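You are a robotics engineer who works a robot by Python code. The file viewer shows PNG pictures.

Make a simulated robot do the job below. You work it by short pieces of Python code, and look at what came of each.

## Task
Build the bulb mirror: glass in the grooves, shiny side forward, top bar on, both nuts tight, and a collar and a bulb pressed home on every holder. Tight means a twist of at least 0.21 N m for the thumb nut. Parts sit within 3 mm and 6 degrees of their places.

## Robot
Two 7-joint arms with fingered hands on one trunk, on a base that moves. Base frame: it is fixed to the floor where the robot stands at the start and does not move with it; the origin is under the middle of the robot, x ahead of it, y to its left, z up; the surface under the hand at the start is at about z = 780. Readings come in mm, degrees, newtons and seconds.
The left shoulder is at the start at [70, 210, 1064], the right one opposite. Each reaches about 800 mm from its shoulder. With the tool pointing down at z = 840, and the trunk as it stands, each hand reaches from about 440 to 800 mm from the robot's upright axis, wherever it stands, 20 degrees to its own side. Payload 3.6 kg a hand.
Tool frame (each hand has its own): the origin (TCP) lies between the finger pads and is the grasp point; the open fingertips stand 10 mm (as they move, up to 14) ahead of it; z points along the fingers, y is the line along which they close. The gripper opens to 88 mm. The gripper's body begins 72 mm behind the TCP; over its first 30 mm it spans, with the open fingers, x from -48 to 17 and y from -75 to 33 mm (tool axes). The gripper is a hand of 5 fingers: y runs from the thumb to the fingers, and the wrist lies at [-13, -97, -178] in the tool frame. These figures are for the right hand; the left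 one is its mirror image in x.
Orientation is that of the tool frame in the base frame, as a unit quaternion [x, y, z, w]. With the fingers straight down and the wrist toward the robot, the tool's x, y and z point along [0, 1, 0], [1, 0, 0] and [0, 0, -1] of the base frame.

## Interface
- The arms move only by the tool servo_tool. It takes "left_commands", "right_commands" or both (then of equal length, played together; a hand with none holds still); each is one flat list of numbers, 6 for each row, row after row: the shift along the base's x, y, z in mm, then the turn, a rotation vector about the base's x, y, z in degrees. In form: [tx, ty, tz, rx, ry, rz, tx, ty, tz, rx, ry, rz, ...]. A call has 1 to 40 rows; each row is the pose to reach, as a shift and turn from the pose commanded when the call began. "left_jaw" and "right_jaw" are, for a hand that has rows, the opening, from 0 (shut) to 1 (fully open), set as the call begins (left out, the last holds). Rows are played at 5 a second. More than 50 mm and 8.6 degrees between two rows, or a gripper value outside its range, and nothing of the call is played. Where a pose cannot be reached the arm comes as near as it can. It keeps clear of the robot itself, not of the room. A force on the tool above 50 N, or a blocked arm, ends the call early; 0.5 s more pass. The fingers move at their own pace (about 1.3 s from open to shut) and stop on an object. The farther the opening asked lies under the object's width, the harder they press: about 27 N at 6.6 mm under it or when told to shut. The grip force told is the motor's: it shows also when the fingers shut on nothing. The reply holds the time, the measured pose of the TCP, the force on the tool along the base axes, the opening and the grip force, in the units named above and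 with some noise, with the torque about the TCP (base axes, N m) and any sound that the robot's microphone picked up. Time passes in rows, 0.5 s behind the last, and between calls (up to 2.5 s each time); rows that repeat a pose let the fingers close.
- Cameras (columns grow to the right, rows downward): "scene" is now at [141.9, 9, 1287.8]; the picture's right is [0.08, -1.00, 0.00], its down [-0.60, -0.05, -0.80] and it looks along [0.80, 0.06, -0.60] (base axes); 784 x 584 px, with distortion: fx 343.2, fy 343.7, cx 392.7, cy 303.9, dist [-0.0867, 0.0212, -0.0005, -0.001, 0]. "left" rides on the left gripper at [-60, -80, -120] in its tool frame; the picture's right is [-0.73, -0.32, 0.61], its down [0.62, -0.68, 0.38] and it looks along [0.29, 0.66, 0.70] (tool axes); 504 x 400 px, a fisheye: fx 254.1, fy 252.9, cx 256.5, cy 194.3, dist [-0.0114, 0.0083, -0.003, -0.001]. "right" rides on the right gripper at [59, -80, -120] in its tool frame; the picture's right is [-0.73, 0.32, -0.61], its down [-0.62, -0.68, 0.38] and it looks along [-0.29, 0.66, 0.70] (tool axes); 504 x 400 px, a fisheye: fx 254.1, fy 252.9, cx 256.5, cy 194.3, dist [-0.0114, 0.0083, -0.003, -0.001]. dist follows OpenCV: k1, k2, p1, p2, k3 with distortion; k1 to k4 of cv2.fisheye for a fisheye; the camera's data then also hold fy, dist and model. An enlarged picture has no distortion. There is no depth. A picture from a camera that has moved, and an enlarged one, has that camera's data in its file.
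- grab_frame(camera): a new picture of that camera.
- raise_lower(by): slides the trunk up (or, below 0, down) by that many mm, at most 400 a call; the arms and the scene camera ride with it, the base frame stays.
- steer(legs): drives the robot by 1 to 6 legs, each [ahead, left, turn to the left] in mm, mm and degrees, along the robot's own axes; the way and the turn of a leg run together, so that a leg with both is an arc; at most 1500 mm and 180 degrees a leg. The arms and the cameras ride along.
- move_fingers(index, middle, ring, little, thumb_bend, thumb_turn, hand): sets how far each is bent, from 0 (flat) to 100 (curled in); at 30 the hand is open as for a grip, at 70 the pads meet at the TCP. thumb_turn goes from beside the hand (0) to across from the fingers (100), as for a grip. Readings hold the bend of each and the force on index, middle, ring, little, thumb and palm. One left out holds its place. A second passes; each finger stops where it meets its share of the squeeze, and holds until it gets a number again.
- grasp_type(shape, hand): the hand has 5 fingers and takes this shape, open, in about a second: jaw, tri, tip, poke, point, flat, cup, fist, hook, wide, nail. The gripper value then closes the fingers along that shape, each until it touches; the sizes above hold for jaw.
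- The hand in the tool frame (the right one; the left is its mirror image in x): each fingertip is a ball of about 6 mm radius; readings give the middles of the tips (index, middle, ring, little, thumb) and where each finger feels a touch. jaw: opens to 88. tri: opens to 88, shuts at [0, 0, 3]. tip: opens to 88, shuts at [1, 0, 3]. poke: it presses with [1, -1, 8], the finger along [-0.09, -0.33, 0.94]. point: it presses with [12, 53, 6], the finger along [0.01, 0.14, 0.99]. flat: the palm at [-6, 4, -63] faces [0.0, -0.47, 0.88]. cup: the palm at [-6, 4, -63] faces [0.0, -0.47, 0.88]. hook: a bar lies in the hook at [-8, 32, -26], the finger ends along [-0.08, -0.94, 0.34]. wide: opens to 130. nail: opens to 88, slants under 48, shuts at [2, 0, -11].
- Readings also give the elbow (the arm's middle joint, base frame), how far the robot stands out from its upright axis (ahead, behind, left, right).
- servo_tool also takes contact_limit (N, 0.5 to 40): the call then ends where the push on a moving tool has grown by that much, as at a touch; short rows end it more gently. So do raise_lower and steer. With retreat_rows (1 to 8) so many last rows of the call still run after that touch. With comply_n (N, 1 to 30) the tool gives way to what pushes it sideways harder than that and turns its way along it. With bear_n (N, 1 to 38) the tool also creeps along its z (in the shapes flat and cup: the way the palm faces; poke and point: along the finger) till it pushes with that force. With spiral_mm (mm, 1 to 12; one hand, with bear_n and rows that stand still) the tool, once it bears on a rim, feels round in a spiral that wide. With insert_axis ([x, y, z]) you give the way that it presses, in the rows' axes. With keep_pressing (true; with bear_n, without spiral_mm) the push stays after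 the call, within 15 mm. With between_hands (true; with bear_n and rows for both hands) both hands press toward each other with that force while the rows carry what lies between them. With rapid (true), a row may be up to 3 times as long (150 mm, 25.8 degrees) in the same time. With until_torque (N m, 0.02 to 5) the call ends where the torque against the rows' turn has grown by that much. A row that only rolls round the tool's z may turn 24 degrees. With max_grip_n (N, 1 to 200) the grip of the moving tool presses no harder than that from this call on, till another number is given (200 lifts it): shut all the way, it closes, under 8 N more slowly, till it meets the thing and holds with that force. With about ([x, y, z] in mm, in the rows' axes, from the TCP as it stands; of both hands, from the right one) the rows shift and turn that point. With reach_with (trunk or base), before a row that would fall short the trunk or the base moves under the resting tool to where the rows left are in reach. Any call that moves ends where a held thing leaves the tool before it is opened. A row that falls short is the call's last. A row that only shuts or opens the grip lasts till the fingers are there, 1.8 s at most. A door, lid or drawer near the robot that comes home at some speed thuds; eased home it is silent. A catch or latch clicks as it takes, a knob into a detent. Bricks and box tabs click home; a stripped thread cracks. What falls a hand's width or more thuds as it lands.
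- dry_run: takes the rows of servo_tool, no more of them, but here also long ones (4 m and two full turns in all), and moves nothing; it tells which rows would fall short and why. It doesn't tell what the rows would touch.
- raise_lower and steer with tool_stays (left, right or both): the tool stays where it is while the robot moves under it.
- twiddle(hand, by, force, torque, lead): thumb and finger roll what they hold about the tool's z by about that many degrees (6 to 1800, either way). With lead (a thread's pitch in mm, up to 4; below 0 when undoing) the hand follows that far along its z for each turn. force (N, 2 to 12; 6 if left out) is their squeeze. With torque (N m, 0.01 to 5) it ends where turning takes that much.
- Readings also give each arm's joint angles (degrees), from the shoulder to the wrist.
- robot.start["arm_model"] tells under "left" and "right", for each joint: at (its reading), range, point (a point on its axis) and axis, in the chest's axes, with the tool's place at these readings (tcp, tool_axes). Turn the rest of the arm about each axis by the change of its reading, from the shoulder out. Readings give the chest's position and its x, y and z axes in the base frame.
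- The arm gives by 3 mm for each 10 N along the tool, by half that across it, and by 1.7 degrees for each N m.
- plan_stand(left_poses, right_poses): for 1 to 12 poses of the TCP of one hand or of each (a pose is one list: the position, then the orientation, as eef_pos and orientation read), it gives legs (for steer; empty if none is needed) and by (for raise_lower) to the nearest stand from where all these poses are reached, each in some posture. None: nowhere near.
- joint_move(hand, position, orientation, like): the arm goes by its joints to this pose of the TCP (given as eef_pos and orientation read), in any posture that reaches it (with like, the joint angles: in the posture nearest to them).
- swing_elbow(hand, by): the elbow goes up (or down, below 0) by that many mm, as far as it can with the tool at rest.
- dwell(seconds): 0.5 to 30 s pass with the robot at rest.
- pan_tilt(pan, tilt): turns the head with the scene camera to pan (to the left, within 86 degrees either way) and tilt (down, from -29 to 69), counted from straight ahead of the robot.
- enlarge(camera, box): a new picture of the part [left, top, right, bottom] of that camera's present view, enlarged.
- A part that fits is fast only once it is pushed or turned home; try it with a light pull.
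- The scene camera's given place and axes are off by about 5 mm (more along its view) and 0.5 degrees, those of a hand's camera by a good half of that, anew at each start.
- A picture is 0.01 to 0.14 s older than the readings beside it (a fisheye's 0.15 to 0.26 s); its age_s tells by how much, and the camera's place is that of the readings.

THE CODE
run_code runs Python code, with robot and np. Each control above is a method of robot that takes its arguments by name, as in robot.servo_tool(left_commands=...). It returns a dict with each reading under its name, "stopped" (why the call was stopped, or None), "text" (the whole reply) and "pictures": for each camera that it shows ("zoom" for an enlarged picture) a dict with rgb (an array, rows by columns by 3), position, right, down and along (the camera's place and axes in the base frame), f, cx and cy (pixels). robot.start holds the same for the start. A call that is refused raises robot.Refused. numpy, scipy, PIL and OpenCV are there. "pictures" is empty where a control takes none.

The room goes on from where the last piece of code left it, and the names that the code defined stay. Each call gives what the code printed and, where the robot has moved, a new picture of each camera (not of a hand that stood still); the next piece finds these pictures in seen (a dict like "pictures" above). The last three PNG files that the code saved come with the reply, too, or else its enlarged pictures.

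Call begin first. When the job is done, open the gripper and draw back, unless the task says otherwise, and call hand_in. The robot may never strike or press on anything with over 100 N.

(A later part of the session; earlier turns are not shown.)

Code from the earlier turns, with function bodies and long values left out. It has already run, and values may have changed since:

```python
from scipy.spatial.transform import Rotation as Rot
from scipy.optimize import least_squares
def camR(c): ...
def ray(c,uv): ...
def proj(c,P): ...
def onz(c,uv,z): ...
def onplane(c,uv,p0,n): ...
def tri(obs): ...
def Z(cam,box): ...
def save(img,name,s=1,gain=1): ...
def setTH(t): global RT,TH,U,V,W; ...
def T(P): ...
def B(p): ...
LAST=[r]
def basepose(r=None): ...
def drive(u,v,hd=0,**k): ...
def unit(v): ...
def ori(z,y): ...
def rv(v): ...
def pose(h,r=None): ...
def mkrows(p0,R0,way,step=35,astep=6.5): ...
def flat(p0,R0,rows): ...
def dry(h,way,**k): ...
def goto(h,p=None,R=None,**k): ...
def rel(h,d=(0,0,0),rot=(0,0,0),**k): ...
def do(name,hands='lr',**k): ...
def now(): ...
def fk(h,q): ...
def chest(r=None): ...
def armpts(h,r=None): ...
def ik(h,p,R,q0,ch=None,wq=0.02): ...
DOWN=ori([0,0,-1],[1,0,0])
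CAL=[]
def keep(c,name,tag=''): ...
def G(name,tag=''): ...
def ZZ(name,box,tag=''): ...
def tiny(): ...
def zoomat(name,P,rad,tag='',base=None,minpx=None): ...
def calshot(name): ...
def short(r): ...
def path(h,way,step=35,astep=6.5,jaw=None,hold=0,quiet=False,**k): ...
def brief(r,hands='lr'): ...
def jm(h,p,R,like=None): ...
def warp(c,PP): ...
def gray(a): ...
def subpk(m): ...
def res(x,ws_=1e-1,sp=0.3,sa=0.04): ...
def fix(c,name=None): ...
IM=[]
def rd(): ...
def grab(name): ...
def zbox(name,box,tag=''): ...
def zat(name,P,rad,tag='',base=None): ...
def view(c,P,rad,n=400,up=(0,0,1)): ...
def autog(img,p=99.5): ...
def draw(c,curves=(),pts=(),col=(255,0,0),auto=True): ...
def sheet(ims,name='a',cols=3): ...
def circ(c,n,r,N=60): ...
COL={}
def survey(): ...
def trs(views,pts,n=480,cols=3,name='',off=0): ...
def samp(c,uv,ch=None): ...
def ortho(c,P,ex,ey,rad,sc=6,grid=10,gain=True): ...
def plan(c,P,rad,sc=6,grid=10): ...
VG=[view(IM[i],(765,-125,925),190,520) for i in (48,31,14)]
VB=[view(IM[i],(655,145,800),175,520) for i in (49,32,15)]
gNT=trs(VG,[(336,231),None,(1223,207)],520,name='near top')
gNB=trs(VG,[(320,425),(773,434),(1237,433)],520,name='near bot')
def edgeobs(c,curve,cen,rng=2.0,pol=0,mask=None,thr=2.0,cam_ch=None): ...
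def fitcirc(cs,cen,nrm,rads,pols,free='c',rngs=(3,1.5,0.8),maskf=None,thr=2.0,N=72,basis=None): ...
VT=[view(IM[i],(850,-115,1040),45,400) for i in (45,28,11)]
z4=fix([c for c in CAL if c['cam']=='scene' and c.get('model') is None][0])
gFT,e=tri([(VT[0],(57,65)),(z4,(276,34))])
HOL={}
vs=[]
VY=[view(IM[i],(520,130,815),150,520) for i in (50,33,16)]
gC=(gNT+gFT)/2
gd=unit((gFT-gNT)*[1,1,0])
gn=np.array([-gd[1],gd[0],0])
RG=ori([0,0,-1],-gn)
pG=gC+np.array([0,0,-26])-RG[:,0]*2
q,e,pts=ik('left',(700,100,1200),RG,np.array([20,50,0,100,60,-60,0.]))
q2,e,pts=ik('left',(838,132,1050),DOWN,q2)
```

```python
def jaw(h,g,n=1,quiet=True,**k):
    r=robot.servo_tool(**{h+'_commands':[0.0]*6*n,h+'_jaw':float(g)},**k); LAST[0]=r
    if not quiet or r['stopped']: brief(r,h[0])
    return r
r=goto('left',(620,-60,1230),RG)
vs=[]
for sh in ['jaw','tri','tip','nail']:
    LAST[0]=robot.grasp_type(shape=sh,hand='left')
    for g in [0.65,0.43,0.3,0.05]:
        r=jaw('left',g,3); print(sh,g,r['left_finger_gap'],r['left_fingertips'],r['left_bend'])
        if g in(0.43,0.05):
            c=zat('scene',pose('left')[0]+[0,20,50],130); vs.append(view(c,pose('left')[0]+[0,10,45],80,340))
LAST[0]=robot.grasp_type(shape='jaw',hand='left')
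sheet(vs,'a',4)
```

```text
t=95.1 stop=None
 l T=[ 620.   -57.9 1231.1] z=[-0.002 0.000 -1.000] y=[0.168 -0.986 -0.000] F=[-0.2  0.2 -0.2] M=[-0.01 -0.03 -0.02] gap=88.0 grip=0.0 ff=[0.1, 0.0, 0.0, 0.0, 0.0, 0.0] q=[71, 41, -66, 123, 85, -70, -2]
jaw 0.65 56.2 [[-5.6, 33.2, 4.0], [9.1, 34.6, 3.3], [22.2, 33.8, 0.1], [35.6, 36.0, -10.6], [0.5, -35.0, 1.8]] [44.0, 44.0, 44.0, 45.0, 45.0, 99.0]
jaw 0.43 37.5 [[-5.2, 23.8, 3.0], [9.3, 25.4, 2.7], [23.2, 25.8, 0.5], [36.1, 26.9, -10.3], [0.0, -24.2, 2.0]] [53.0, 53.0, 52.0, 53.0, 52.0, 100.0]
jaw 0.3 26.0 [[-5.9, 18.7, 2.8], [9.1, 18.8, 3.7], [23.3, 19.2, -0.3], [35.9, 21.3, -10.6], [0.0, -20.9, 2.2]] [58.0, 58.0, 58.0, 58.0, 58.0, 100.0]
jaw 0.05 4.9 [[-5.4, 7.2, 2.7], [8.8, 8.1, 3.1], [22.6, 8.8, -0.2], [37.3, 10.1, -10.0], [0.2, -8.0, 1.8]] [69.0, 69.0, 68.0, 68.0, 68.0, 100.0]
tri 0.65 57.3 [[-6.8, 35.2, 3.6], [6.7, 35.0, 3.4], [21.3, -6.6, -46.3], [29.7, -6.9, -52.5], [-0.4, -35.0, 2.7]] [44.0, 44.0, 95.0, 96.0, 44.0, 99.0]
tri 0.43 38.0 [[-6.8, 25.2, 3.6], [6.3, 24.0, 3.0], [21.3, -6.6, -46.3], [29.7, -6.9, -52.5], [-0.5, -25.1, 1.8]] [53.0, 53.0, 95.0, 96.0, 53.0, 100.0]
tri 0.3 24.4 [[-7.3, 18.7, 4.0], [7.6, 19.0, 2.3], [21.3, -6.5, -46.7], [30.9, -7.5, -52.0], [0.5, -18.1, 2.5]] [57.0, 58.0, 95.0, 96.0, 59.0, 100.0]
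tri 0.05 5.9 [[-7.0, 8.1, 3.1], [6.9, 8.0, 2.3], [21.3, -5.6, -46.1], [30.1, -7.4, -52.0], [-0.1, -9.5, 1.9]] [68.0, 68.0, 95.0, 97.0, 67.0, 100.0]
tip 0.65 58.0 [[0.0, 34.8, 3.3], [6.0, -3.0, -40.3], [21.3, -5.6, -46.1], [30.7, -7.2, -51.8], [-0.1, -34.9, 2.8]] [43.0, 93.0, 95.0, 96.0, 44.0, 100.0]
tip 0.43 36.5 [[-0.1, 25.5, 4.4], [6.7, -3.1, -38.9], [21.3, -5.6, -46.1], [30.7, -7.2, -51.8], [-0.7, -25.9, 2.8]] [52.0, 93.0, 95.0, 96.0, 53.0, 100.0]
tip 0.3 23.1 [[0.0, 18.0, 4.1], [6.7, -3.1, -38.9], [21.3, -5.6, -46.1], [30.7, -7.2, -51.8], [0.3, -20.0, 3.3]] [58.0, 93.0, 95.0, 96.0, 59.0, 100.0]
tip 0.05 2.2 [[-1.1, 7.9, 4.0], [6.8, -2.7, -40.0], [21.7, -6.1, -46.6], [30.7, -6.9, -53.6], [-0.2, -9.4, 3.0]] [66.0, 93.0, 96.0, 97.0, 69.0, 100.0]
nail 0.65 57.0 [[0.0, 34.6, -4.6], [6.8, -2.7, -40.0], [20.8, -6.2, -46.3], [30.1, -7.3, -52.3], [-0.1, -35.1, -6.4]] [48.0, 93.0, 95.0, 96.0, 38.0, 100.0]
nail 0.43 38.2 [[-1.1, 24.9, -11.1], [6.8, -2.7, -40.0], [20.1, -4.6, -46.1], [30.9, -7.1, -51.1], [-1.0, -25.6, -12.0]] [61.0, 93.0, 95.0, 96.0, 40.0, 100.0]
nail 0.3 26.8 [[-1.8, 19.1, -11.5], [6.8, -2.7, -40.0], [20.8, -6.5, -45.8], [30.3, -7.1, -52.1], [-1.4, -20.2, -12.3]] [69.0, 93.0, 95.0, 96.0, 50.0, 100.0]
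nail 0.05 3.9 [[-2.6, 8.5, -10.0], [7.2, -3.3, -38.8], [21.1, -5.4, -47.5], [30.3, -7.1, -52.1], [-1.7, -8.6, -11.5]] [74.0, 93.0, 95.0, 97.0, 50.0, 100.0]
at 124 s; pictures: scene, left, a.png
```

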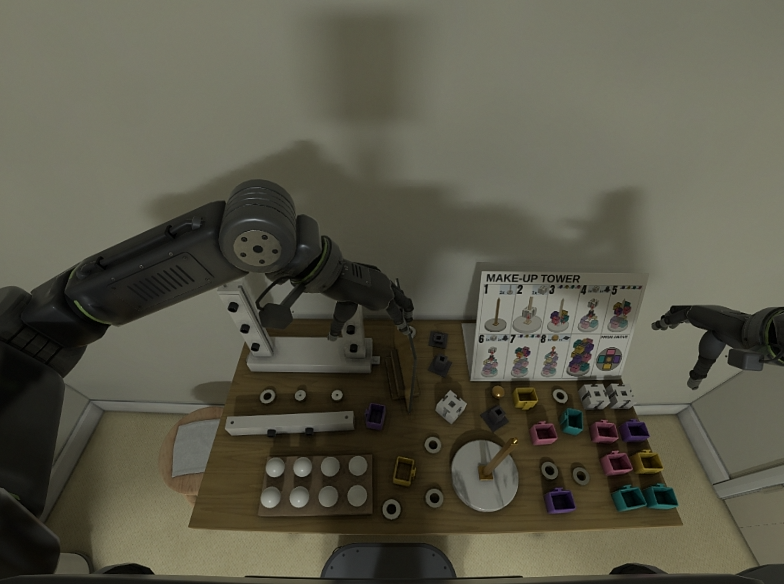

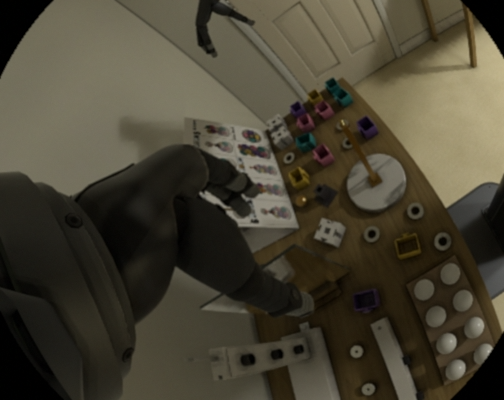

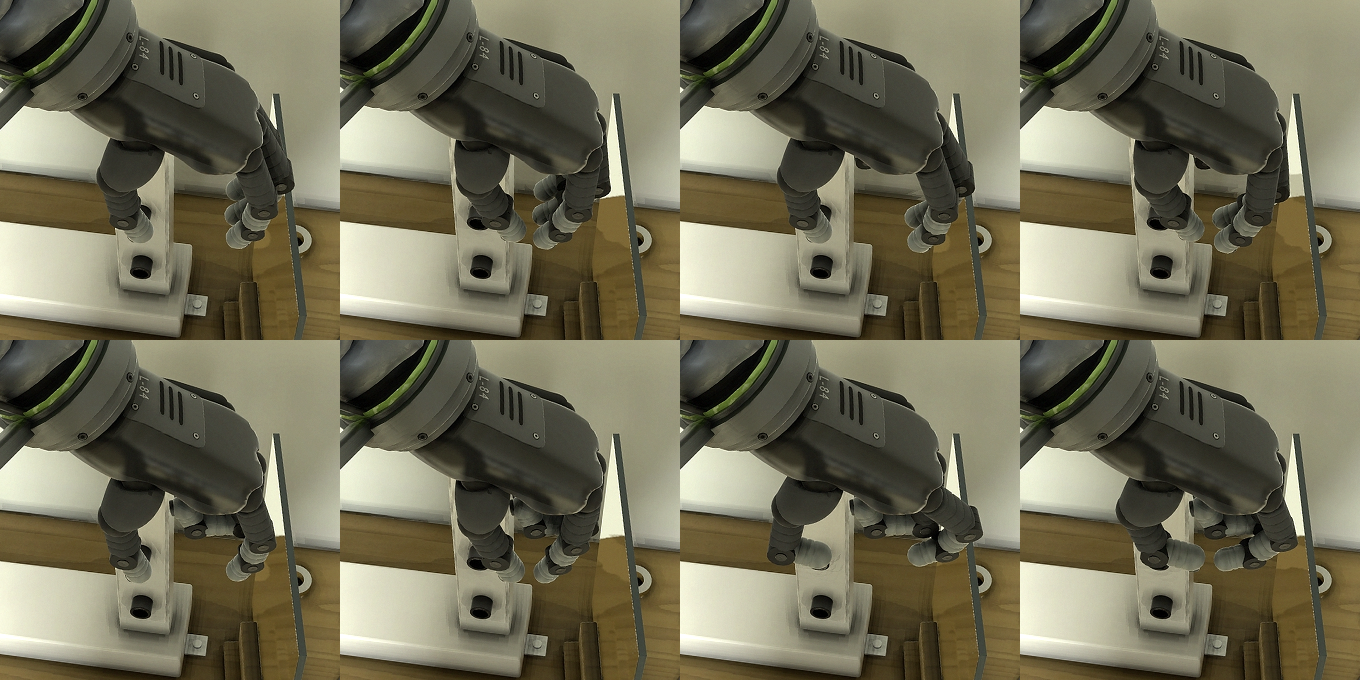

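```python
def settle(h,p,R,tol=0.5,n=2,**k):
    for i in range(n):
        r=now(); pp,RR=pose(h)
        if np.linalg.norm(pp-p)<tol and np.degrees(Rot.from_matrix(R@RR.T).magnitude())<0.25: break
        r=goto(h,p,R,quiet=True,**k)
        if r['stopped']: break
    return brief(LAST[0],h[0])
pG=gC+np.array([0,0,-26])-RG[:,0]*1
r=path('left',[(pG+[-30,0,170],RG),(pG+[0,0,55],RG)],jaw=0.5)
settle('left',pG+[0,0,55],RG)
r=goto('right',(720,-400,1130),ori([0,0,-1],[0.7,0.7,0]))
def tips(h,r=None):
    r=r or LAST[0]; p,R=pose(h,r); return p+np.array(r[h+'_fingertips'])@R.T
P=pG+[0,0,50]
vs=[]
for cam in ['scene','right','left']:
    c=zat(cam,P,130); vs.append(draw(view(c,P,110,480),[[gNT,gFT]],tips('left')))
sheet(vs,'a',3)
```

```text
t=125.9 stop=None
 l T=[ 790.2 -117.  1077.3] z=[-0.002 0.002 -1.000] y=[0.157 -0.988 -0.002] F=[-0.3  0.7 -0.2] M=[-0.    0.02 -0.01] gap=43.4 grip=0.0 ff=[0.0, 0.1, 0.0, 0.0, 0.0, 0.0] q=[64, 14, -72, 65, 86, -59, -40]
t=128.2 stop=None
 l T=[ 787.3 -114.8 1078.8] z=[-0.002 0.002 -1.000] y=[0.166 -0.986 -0.002] F=[0.2 0.2 1. ] M=[-0.    0.02 -0.02] gap=43.4 grip=0.0 ff=[0.0, 0.0, 0.0, 0.0, 0.0, 0.0] q=[64, 15, -72, 67, 85, -59, -39]
t=130.9 stop=None
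 r T=[ 717.1 -401.2 1132.6] z=[0.001 0.002 -1.000] y=[0.711 0.703 0.002] F=[-0.2  0.5  0.1] M=[-0.01  0.03 -0.01] gap=87.9 grip=0.1 ff=[0.0, 0.1, 0.1, 0.0, 0.0, 0.0] q=[-59, 111, 35, 104, 116, -28, -32]
at 131 s; pictures: scene, right, left, a.png
```

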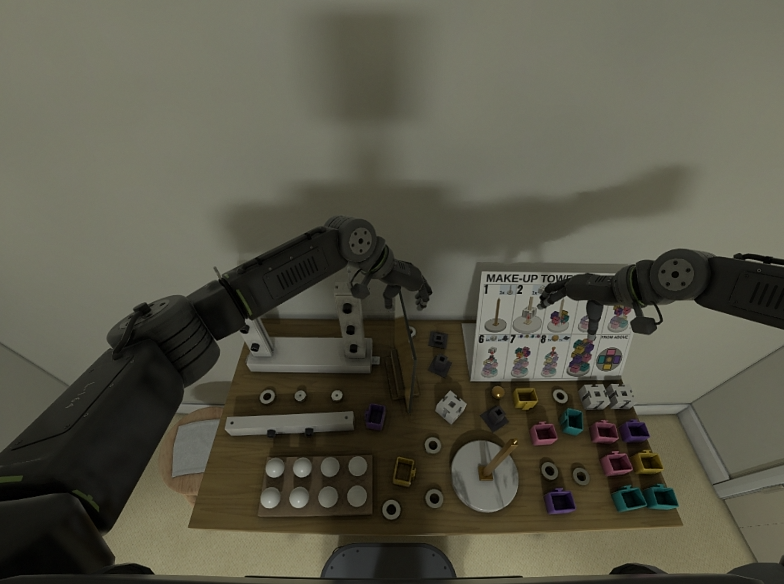

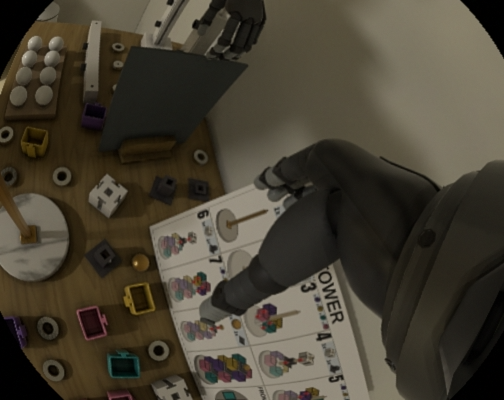

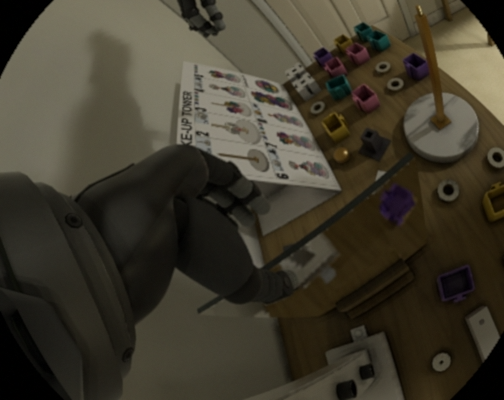

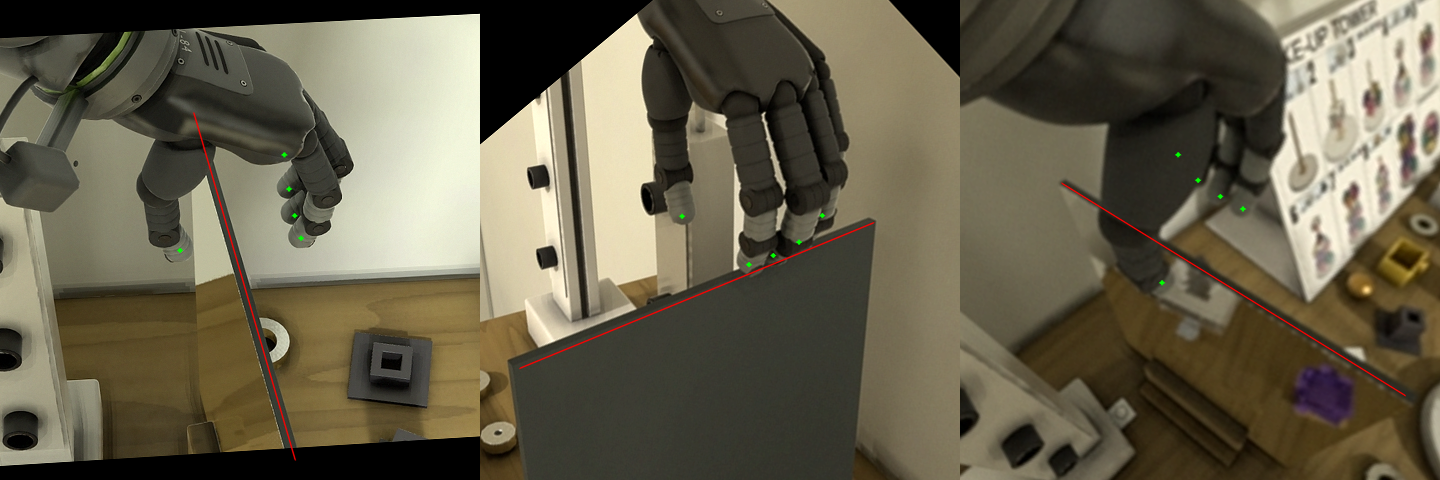

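```python
def multi(Ps,cams,rad=20,n=300,zr=None,curves=(),name='a',dot=True):
    bs={c:grab(c) for c in cams}; out=[];ims=[]
    for P in Ps:
        row=[]
        for cam in cams:
            c=zat(cam,P,zr or rad*1.5,base=bs[cam]) or bs[cam]; v=view(c,P,rad,n); v['src']=c; row.append(v); ims.append(draw(v,curves,[P] if dot else []))
        out.append(row)
    sheet(ims,name,len(cams)); return out
M=multi([gNT,gFT,gNB],['scene','right','left'])
```

```text
at 131 s; pictures: a.png
```

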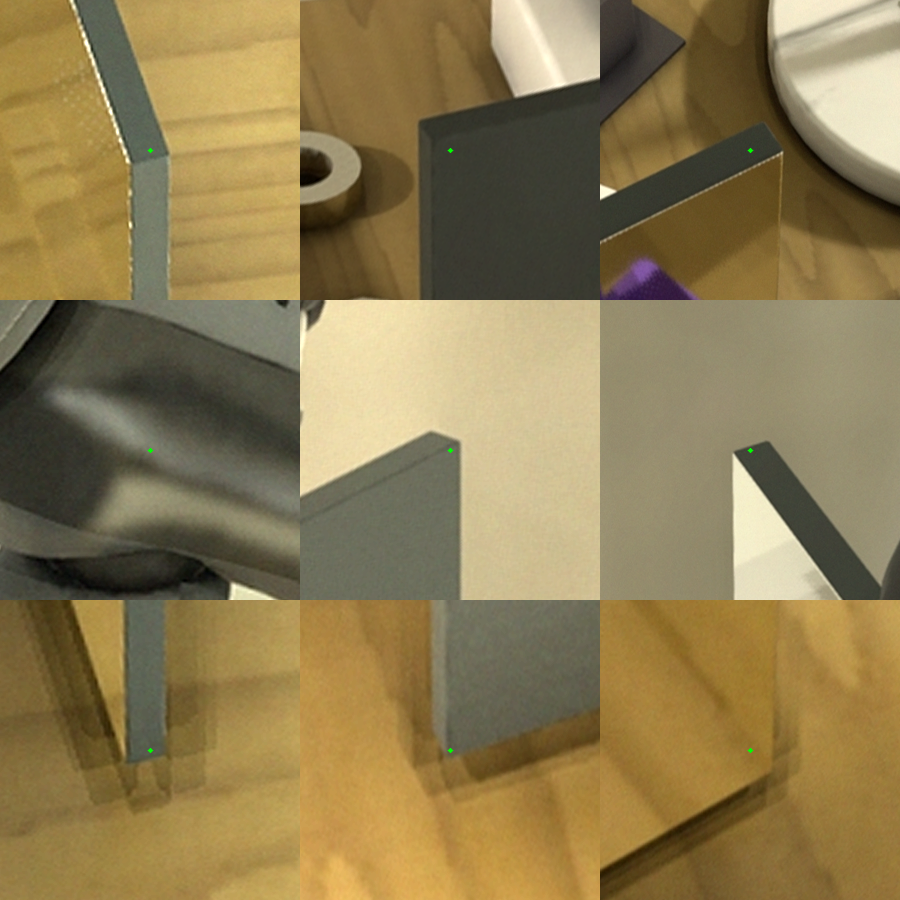

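```python
gNT=trs(M[0],[(149,159),(426,127),(773,138)],300,name='NT'); gFT=trs(M[1],[None,(446,436),(751,446)],300,name='FT'); gNB=trs(M[2],[(146,759),(440,749),None],300,name='NB')
gFT=tri([(VT[0],(57,65)),(z4,(276,34)),(M[1][1],(146,136)),(M[1][2],(151,146))])[0]
print(gFT,np.linalg.norm(gFT-gNT),np.linalg.norm(gNT-gNB))
gC=(gNT+gFT)/2; gd=unit((gFT-gNT)*[1,1,0]); gn=np.array([-gd[1],gd[0],0]); print(gC,gd,gn)
RG=ori([0,0,-1],-gn); pG=gC+np.array([0,0,-26])-RG[:,0]*1
goto('left',pG+[0,0,50],RG,quiet=True)
r=goto('left',pG,RG,step=10,contact_limit=5)
settle('left',pG,RG)
jaw('left',0.15,3,quiet=False)
```

```text
NT [ 682.31 -131.57 1053.58] [0.39 0.28 0.3 ]
FT [ 891.19  -97.99 1053.89] [0.39 0.39]
NB [ 682.49 -132.45  793.67] [0.07 0.07]
[ 890.98  -97.94 1053.54] 211.36201311382737 259.9169050026633
[ 786.65 -114.75 1053.56] [ 0.99  0.16 -0.  ] [-0.16  0.99  0.  ]
t=133.9 stop=None
 l T=[ 786.3 -114.1 1029. ] z=[-0.004 -0.004 -1.000] y=[0.155 -0.988 0.003] F=[ 0.4 -0.  -0.5] M=[0.03 0.   0.  ] gap=43.4 grip=0.0 ff=[0.1, 0.0, 0.0, 0.0, 0.0, 0.1] q=[60, 13, -72, 61, 85, -56, -46]
t=136.9 stop=None
 l T=[ 784.6 -112.6 1027.8] z=[-0.004 -0.002 -1.000] y=[0.165 -0.986 0.001] F=[ 0.1 -1.2  0.2] M=[0.04 0.04 0.  ] gap=43.4 grip=0.0 ff=[0.0, 0.0, 0.1, 0.1, 0.0, 0.0] q=[60, 13, -72, 61, 85, -56, -45]
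t=139.1 stop=None
 l T=[ 784.9 -113.1 1028.1] z=[-0.004 -0.004 -1.000] y=[0.165 -0.986 0.003] F=[0.4 0.4 0.9] M=[-0.   -0.04 -0.01] gap=12.0 grip=2.4 ff=[0.8, 0.0, 0.5, 0.1, 1.5, 0.0] q=[60, 13, -72, 61, 85, -56, -45]
 {'left_mean force': [0.17, 0.03, -0.09], 'left_touch': [[-5.1, 4.8, 3.9], None, [22.7, 4.8, 1.4], None, [-0.9, -1.2, 1.5]], 'right_mean force': [-0.03, -0.01, 0.08]}
at 139 s; pictures: scene, left
```

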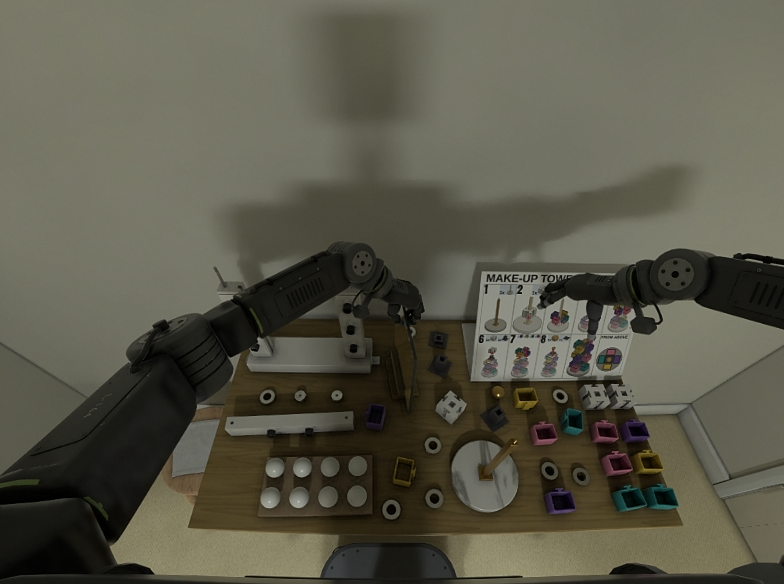

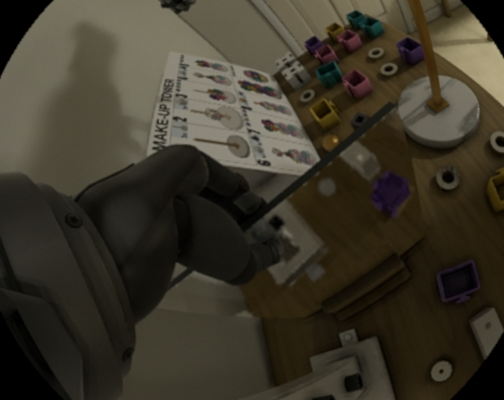

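```python
print(LAST[0]['left_fingertips'],pG)
r=rel('left',RG[:,1]*1.6,hold=2)
r=jaw('left',0.0,4,quiet=False); print(r['left_fingertips'])
GP0=pose('left')
r=rel('left',(0,0,8),step=2,hold=3)
```

```text
[[-4.6, 9.1, 3.4], [9.0, 10.3, 2.0], [22.3, 10.1, 0.5], [36.0, 10.0, -9.9], [-1.2, -6.1, 1.3]] [ 785.66 -114.91 1027.56]
t=140.2 stop=stopped in row 3 (left hand): the held thing left the tool; the commanded pose is now the measured one
 l T=[ 785.6 -115.  1029.6] z=[-0.004 -0.002 -1.000] y=[0.165 -0.986 0.001] F=[ 0.6  0.4 -0.6] M=[0.01 0.03 0.03] gap=13.3 grip=0.1 ff=[0.1, 0.1, 0.0, 0.0, 0.0, 0.0] q=[60, 13, -72, 61, 85, -56, -45]
 {'left_mean force': [-0.04, 0.03, -0.13], 'right_mean force': [0.07, 0.04, 0.45], 'stopped in row 3 (left hand)': 'the held thing left the tool; the commanded pose is now the measured one'}
t=142.1 stop=None
 l T=[ 785.4 -115.1 1029.3] z=[-0.004 -0.002 -1.000] y=[0.161 -0.987 0.001] F=[ 0.3 -0.2  0.2] M=[-0.03  0.02 -0.17] gap=0.0 grip=26.6 ff=[13.3, 6.4, 4.6, 2.1, 26.4, 0.1] q=[60, 13, -72, 61, 85, -56, -45]
 {'left_mean force': [0.19, 0.17, -0.11], 'left_touch': [[-5.8, 0.0, 3.3], [8.9, -1.2, 3.0], [24.1, -1.2, 0.5], [36.3, -1.7, -9.9], [0.1, -5.9, 1.5]], 'right_mean force': [-0.03, -0.04, -0.1]}
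[[-5.5, 3.6, 3.7], [9.7, 3.1, 1.9], [24.0, 1.3, -0.6], [35.8, 1.2, -9.3], [-0.2, -9.4, 2.6]]
t=143.8 stop=None
 l T=[ 786.5 -115.1 1038. ] z=[-0.006 -0.004 -1.000] y=[0.163 -0.987 0.002] F=[ 0.1 -0.3 -5.3] M=[-0.01  0.03  0.  ] gap=0.0 grip=27.5 ff=[14.6, 5.3, 3.3, 0.0, 23.2, 0.0] q=[60, 13, -72, 62, 84, -56, -44]
 {'left_mean force': [0.06, 0.14, -5.5], 'left_touch': [[-5.2, 1.0, 3.3], [9.2, -0.8, 2.3], [23.2, -3.9, 0.0], None, [-0.2, -4.6, 1.5]], 'right_mean force': [0.12, -0.05, -0.12]}
at 144 s; pictures: scene, left
```

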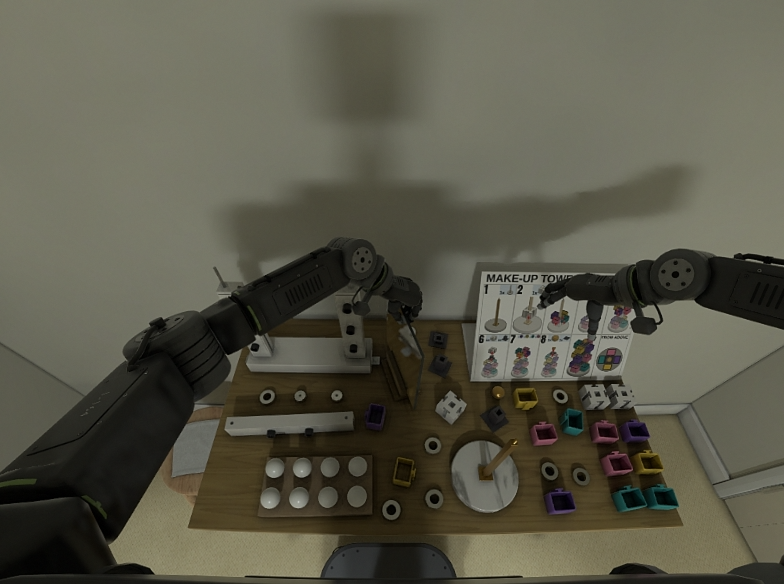

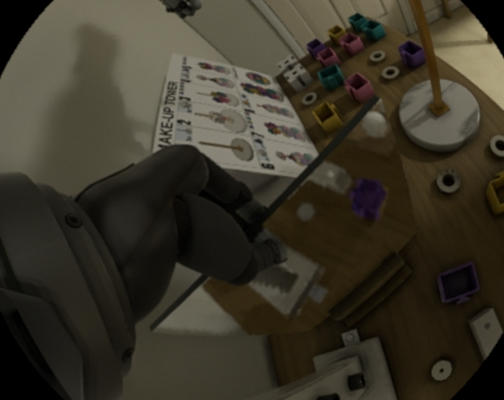

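```python
P=np.array([786,-115,830.])
vs=[view(zat(cam,P,170),P,130,480) for cam in ['scene','right','left']]
sheet(vs,'a',3)
r=now();brief(r,'l');print(r['left_fingertips'])
```

```text
t=144.3 stop=None
 l T=[ 785.1 -114.3 1037.4] z=[-0.006 -0.004 -1.000] y=[0.163 -0.987 0.002] F=[-0.2  0.8 -4.6] M=[-0.03  0.01  0.02] gap=0.0 grip=27.4 ff=[15.4, 5.3, 3.4, 0.0, 24.1, 0.1] q=[60, 13, -72, 62, 84, -56, -44]
 {'left_mean force': [-0.44, -0.09, -5.16], 'left_touch': [[-5.1, 1.7, 3.1], [9.2, -0.5, 2.0], [23.1, -2.9, 0.0], None, [-0.5, -5.3, 2.4]], 'right_mean force': [-0.28, -0.25, -0.41]}
[[-4.4, 4.9, 2.8], [9.7, 3.1, 1.9], [22.3, 0.1, -0.1], [35.2, -0.4, -10.4], [-0.4, -9.2, 1.7]]
at 144 s; pictures: scene, a.png
```

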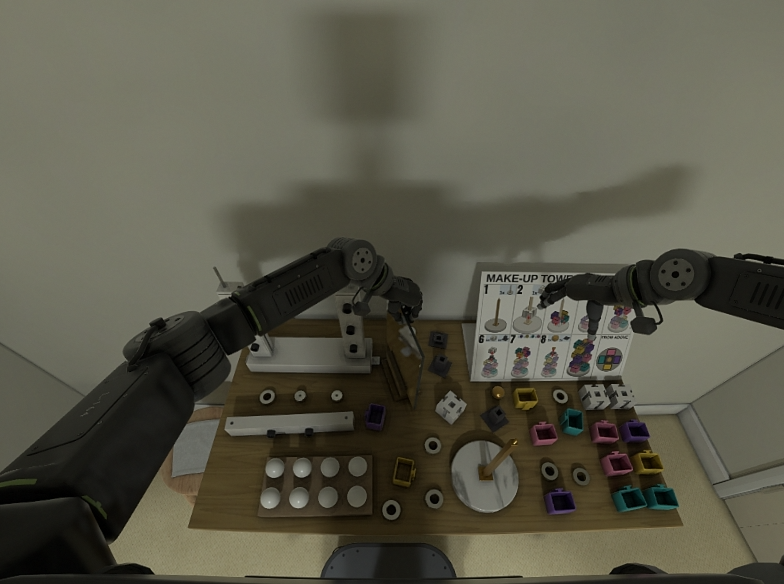

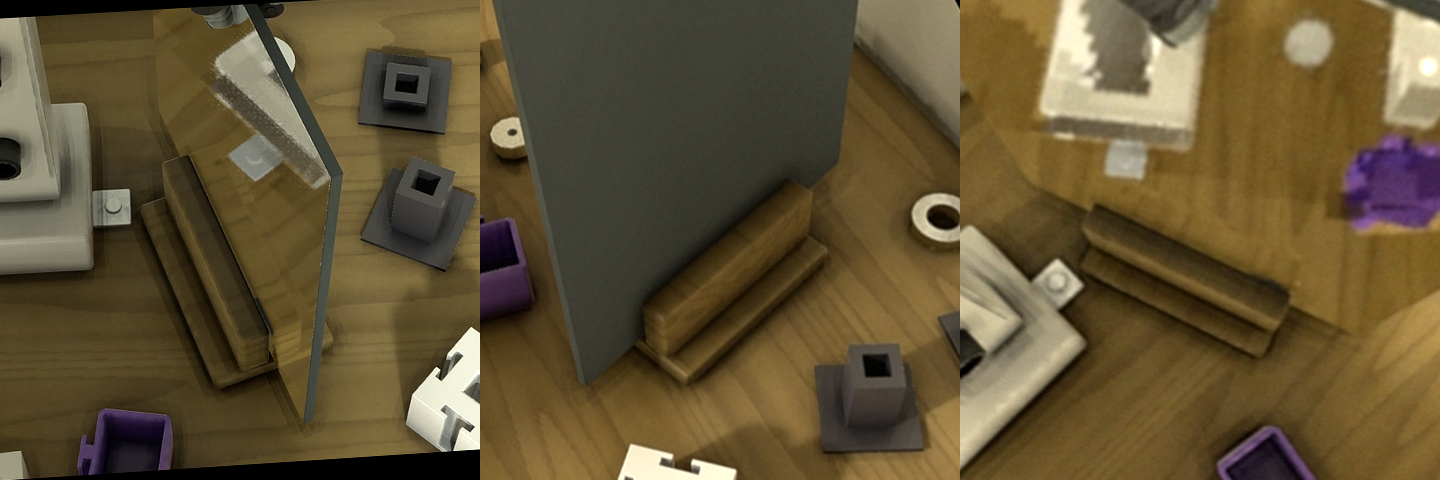

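```python
r=rel('left',(0,0,0),(0,0,-8),astep=1,hold=2)
A=[]
for i in range(10):
    r=now(); p,R=pose('left'); c=grab('left'); s=grab('scene')
    A.append(np.r_[p,np.degrees(Rot.from_matrix(R@RG.T).as_rotvec()),c['position'],s['position'],armpts('left')[1]])
A=np.array(A); print(A); print(A.std(0))
P=np.array([786,-115,830.])
vs=[view(zat(cam,P,170),P,130,400) for cam in ['scene','right','left']]
sheet(vs,'a',3)
```

```text
t=146.4 stop=None
 l T=[ 787.2 -115.5 1037.5] z=[-0.009 -0.005 -1.000] y=[0.029 -1.000 0.005] F=[ 0.2  0.3 -5.3] M=[-0.    0.02  0.07] gap=0.0 grip=26.8 ff=[16.3, 5.6, 2.4, 0.1, 24.2, 0.0] q=[61, 11, -70, 57, 89, -61, -56]
 {'left_mean force': [-0.06, -0.39, -4.88], 'left_touch': [[-6.4, 2.5, 2.8], [7.3, -1.9, 2.4], [22.7, -4.7, -1.2], None, [-1.6, -4.8, 1.7]], 'right_mean force': [0.04, -0.27, -0.35]}
[[ 787.29 -115.57 1037.5    -0.31    0.48   -7.47  726.52  -34.86 1161.85  356.26  -87.78 1612.29  783.63 -114.73 1038.  ]
 [ 787.29 -115.57 1037.5    -0.32    0.37   -7.6   726.52  -34.87 1161.85  356.26  -87.78 1612.29  783.88 -114.48 1037.75]
 [ 787.22 -115.45 1037.4    -0.31    0.48   -7.6   726.58  -34.68 1161.85  356.26  -87.78 1612.29  784.05 -114.44 1038.66]
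 [ 787.19 -115.54 1037.5    -0.31    0.48   -7.6   726.55  -34.77 1161.85  356.26  -87.78 1612.29  784.05 -114.44 1038.66]
 [ 787.19 -115.54 1037.5    -0.31    0.48   -7.6   726.55  -34.77 1161.85  356.26  -87.78 1612.29  784.02 -114.53 1038.66]
 [ 787.22 -115.45 1037.4    -0.31    0.48   -7.6   726.55  -34.77 1161.85  356.26  -87.78 1612.29  784.02 -114.53 1038.66]
 [ 787.19 -115.54 1037.5    -0.31    0.48   -7.6   726.55  -34.77 1161.85  356.26  -87.78 1612.29  784.02 -114.53 1038.66]
 [ 787.19 -115.54 1037.4    -0.31    0.48   -7.6   726.55  -34.77 1161.85  356.26  -87.78 1612.29  784.02 -114.53 1038.66]
 [ 787.19 -115.54 1037.4    -0.31    0.48   -7.6   726.55  -34.77 1161.85  356.26  -87.78 1612.29  784.02 -114.53 1038.66]
 [ 787.22 -115.45 1037.4    -0.31    0.48   -7.6   726.58  -34.68 1161.85  356.26  -87.78 1612.29  784.05 -114.44 1038.66]]
[0.04 0.05 0.05 0.   0.03 0.04 0.02 0.06 0.   0.   0.   0.   0.12 0.08 0.32]
at 152 s; pictures: scene, left, a.png
```

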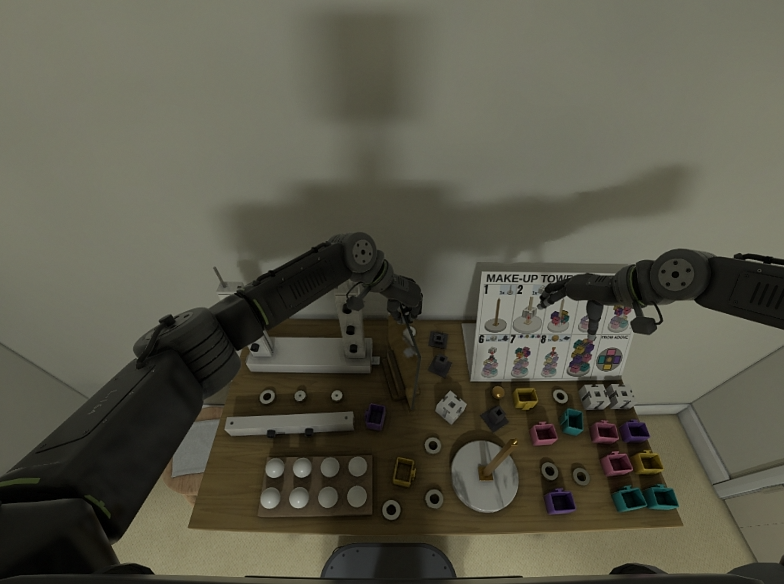

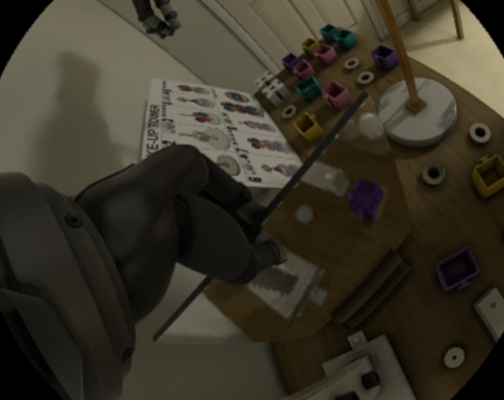

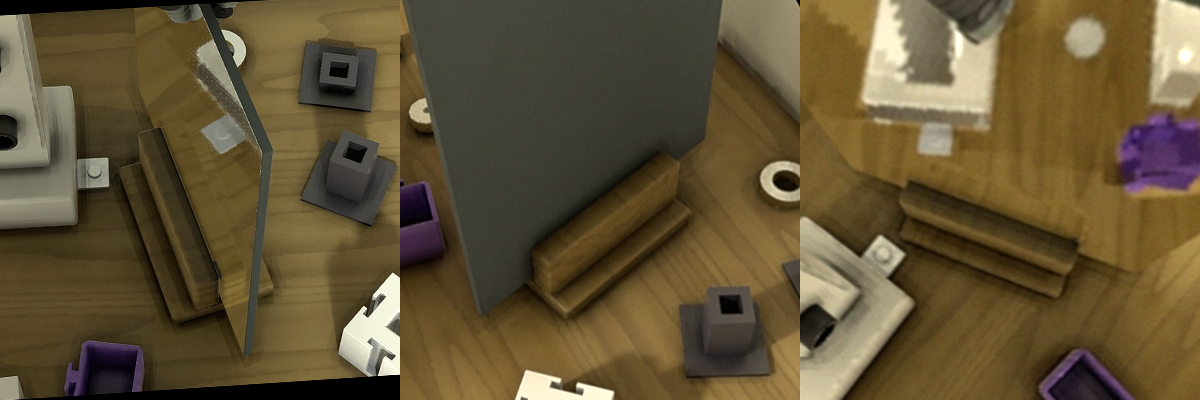

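```python
r=rel('left',(0,0,20),step=2,hold=3)
r=rel('left',(0,0,40),step=3,hold=3)
P=np.array([786,-115,900.])
vs=[view(zat(cam,P,260),P,190,480) for cam in ['scene','right','left']]
sheet(vs,'a',3)
```

```text
t=154.2 stop=None
 l T=[ 786.2 -116.1 1057.2] z=[-0.009 -0.005 -1.000] y=[0.027 -1.000 0.005] F=[ 0.3 -0.2 -5.1] M=[-0.08  0.02  0.01] gap=0.0 grip=27.1 ff=[14.7, 6.7, 4.3, 0.1, 25.7, 0.0] q=[62, 12, -70, 60, 89, -63, -53]
 {'left_mean force': [0.18, -0.03, -5.04], 'left_touch': [[-5.1, 0.4, 2.5], [6.5, -2.3, 2.1], [22.3, -4.8, -0.5], None, [-0.9, -6.5, 2.2]], 'right_mean force': [-0.06, 0.0, -0.36]}
t=157.7 stop=None
 l T=[ 787.4 -114.8 1096.4] z=[-0.009 -0.005 -1.000] y=[0.027 -1.000 0.005] F=[-0.   0.9 -5.4] M=[-0.03 -0.01  0.  ] gap=0.0 grip=26.6 ff=[14.1, 6.3, 4.8, 0.0, 25.0, 0.1] q=[65, 13, -68, 64, 89, -66, -49]
 {'left_mean force': [0.04, -0.18, -5.0], 'left_touch': [[-6.2, 1.1, 3.2], [6.2, -1.4, 1.7], [23.2, -5.2, 0.6], None, [1.2, -6.1, 1.9]], 'right_mean force': [0.13, 0.13, 0.01]}
at 158 s; pictures: scene, left, a.png
```

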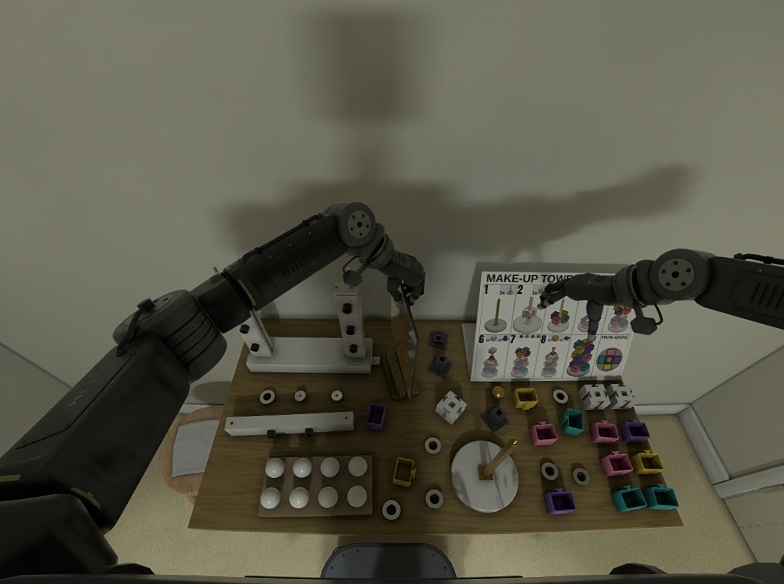

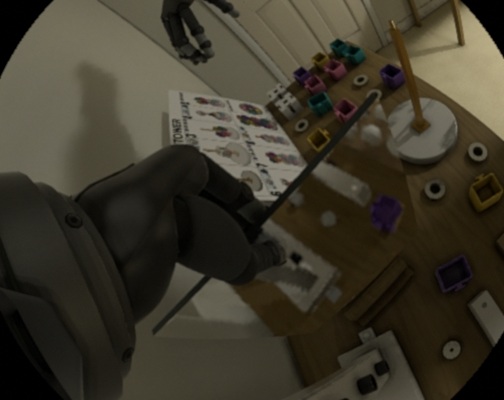

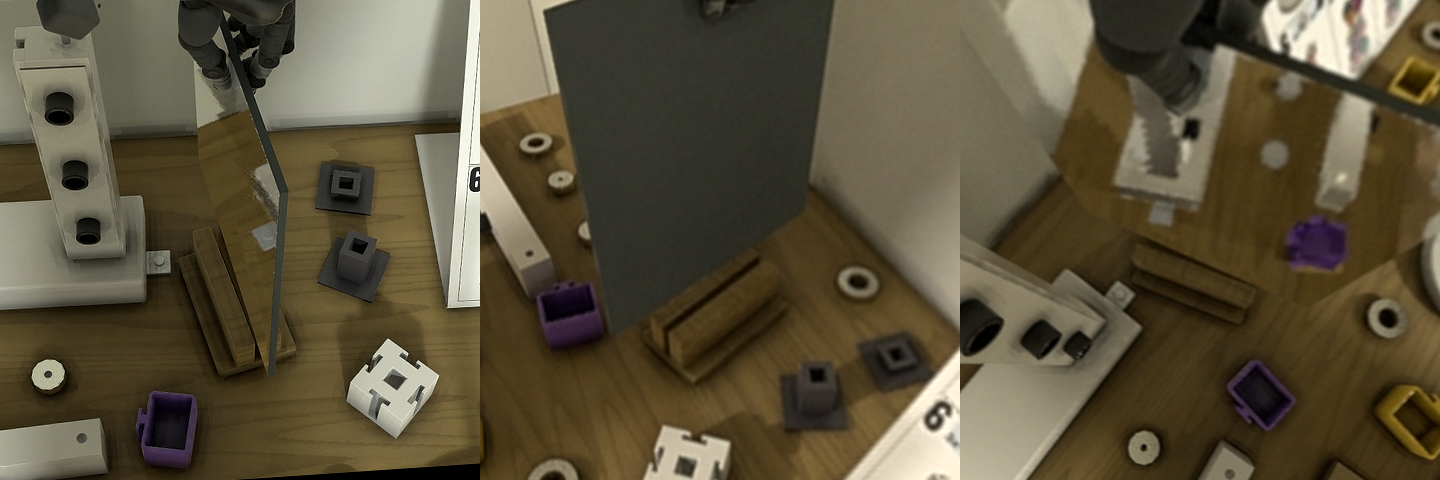

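```python
p,R=pose('left')
R1=rv([0,0,-11])@DOWN
way=[((770,-115,1200),R),((700,-100,1345),R),((700,0,1345),rv([0,0,-50])@DOWN),((740,132,1345),R1)]
print(dry('left',way+[((838,132,1345),R1),((838,132,1050),R1)],step=48,astep=8).split('\n')[0])
r=path('left',way,step=12,astep=2.5,hold=3)
```

```text
every row is in reach
t=170.6 stop=None
 l T=[ 738.9  132.9 1344.9] z=[-0.006 0.003 -1.000] y=[0.981 -0.195 -0.007] F=[-0.2  1.4 -5.2] M=[-0.01 -0.03 -0.03] gap=0.0 grip=26.6 ff=[15.3, 6.0, 4.3, 0.1, 25.5, 0.0] q=[113, 60, -94, 113, 82, -73, 45]
 {'left_mean force': [-0.1, 0.5, -5.27], 'left_touch': [[-6.8, 1.1, 3.1], [5.8, -2.1, 3.0], [21.8, -4.9, -1.6], None, [-0.2, -6.0, 1.8]], 'right_mean force': [-0.2, 0.44, -0.09]}
at 171 s; pictures: scene, left
```

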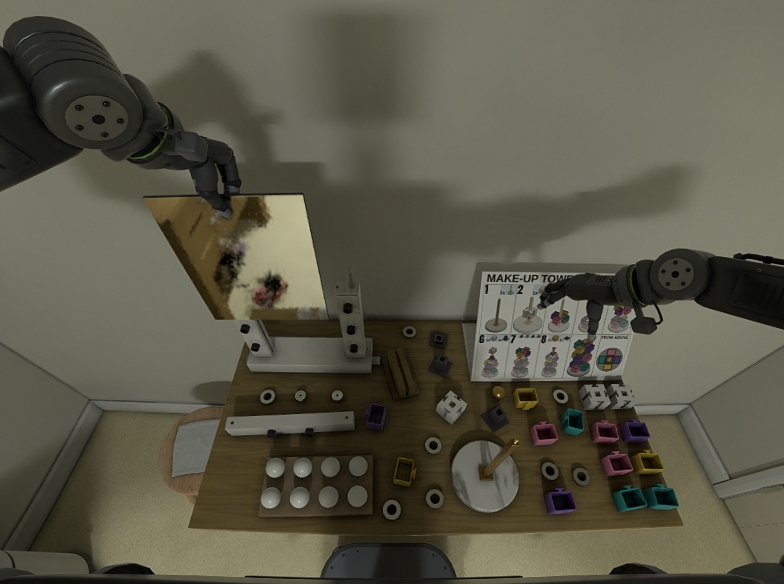

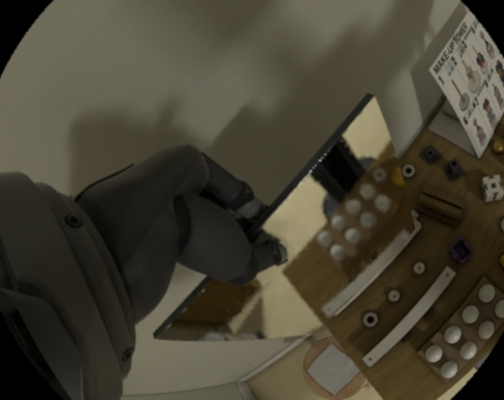

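```python
CAMT={'right':np.array([59,-80,-120.]),'left':np.array([-60,-80,-120.])}
def aim(h,cp,tg,fl=(1,0,-0.5),dt=(0.05,0.5,0.86)):
    dt=unit(np.array(dt)*([1,1,1] if h=='right' else [-1,1,1])); d=unit(np.array(tg,float)-cp)
    R=Rot.align_vectors([d,unit(fl)],[dt,unit([0,0.604,0.797])],weights=[1000,1])[0].as_matrix()
    return np.array(cp)-R@CAMT[h],R
p,R=aim('right',(730,-290,1270),(830,100,1130),fl=(0.5,0.7,-0.5)); print(p,R)
print(dry('right',[(p,R)]).split('\n')[0])
r=goto('right',p,R,step=25)
GW,GH,GT=211.5,260,5
def gcorners(c,R): # c: middle of the bottom edge; R: columns u,v,w of the glass
    return {a+b+d:c+R@np.array([{'f':-GT/2,'b':GT/2}[d],{'L':GW/2,'R':-GW/2}[b],{'B':0,'T':GH}[a]]) for a in 'BT' for b in 'LR' for d in 'fb'}
p,R=pose('left'); gc=p+[-3,0,-235]; gR=np.eye(3); K=gcorners(gc,gR)
M=multi([K['BLf'],K['BRf'],K['TLf'],K['TRf']],['scene','right','left'],rad=30,n=270)
```

```text
[ 753.1  -181.21 1160.85] [[ 0.29  0.92 -0.28]
 [ 0.31  0.19  0.93]
 [ 0.91 -0.35 -0.23]]
right hand would fall short: row 7, 8, 9, 10, 11, 12, 13, 14 (row 7: joint 1, 5 at its end (1 is at the shoulder); short by 13.0 mm and 5.0 degrees; another posture of the arm reaches the last pose; with reach_with the robot looks for a place from which the rows are in reach)
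t=173.1 stop=short
 r T=[ 733.  -305.3 1146.2] z=[-0.297 0.485 -0.823] y=[0.892 0.449 -0.058] F=[-0.6  0.7 -0.1] M=[-0.    0.03 -0.01] gap=87.9 grip=0.0 ff=[0.0, 0.1, 0.0, 0.0, 0.0, 0.0] q=[-67, 124, 37, 95, 162, -30, -32]
 {'left_touch': [[-6.9, 0.4, 3.7], [6.1, -1.7, 2.9], [21.7, -5.2, -1.3], None, [-1.0, -5.9, 2.0]], 'right hand out of reach, approached as far as the arm can': 'row 7 (row 7: joint 1, 5 at its end (1 is at the shoulder); short by 13.0 mm and 5.0 degrees)'}
at 173 s; pictures: scene, right, a.png
```

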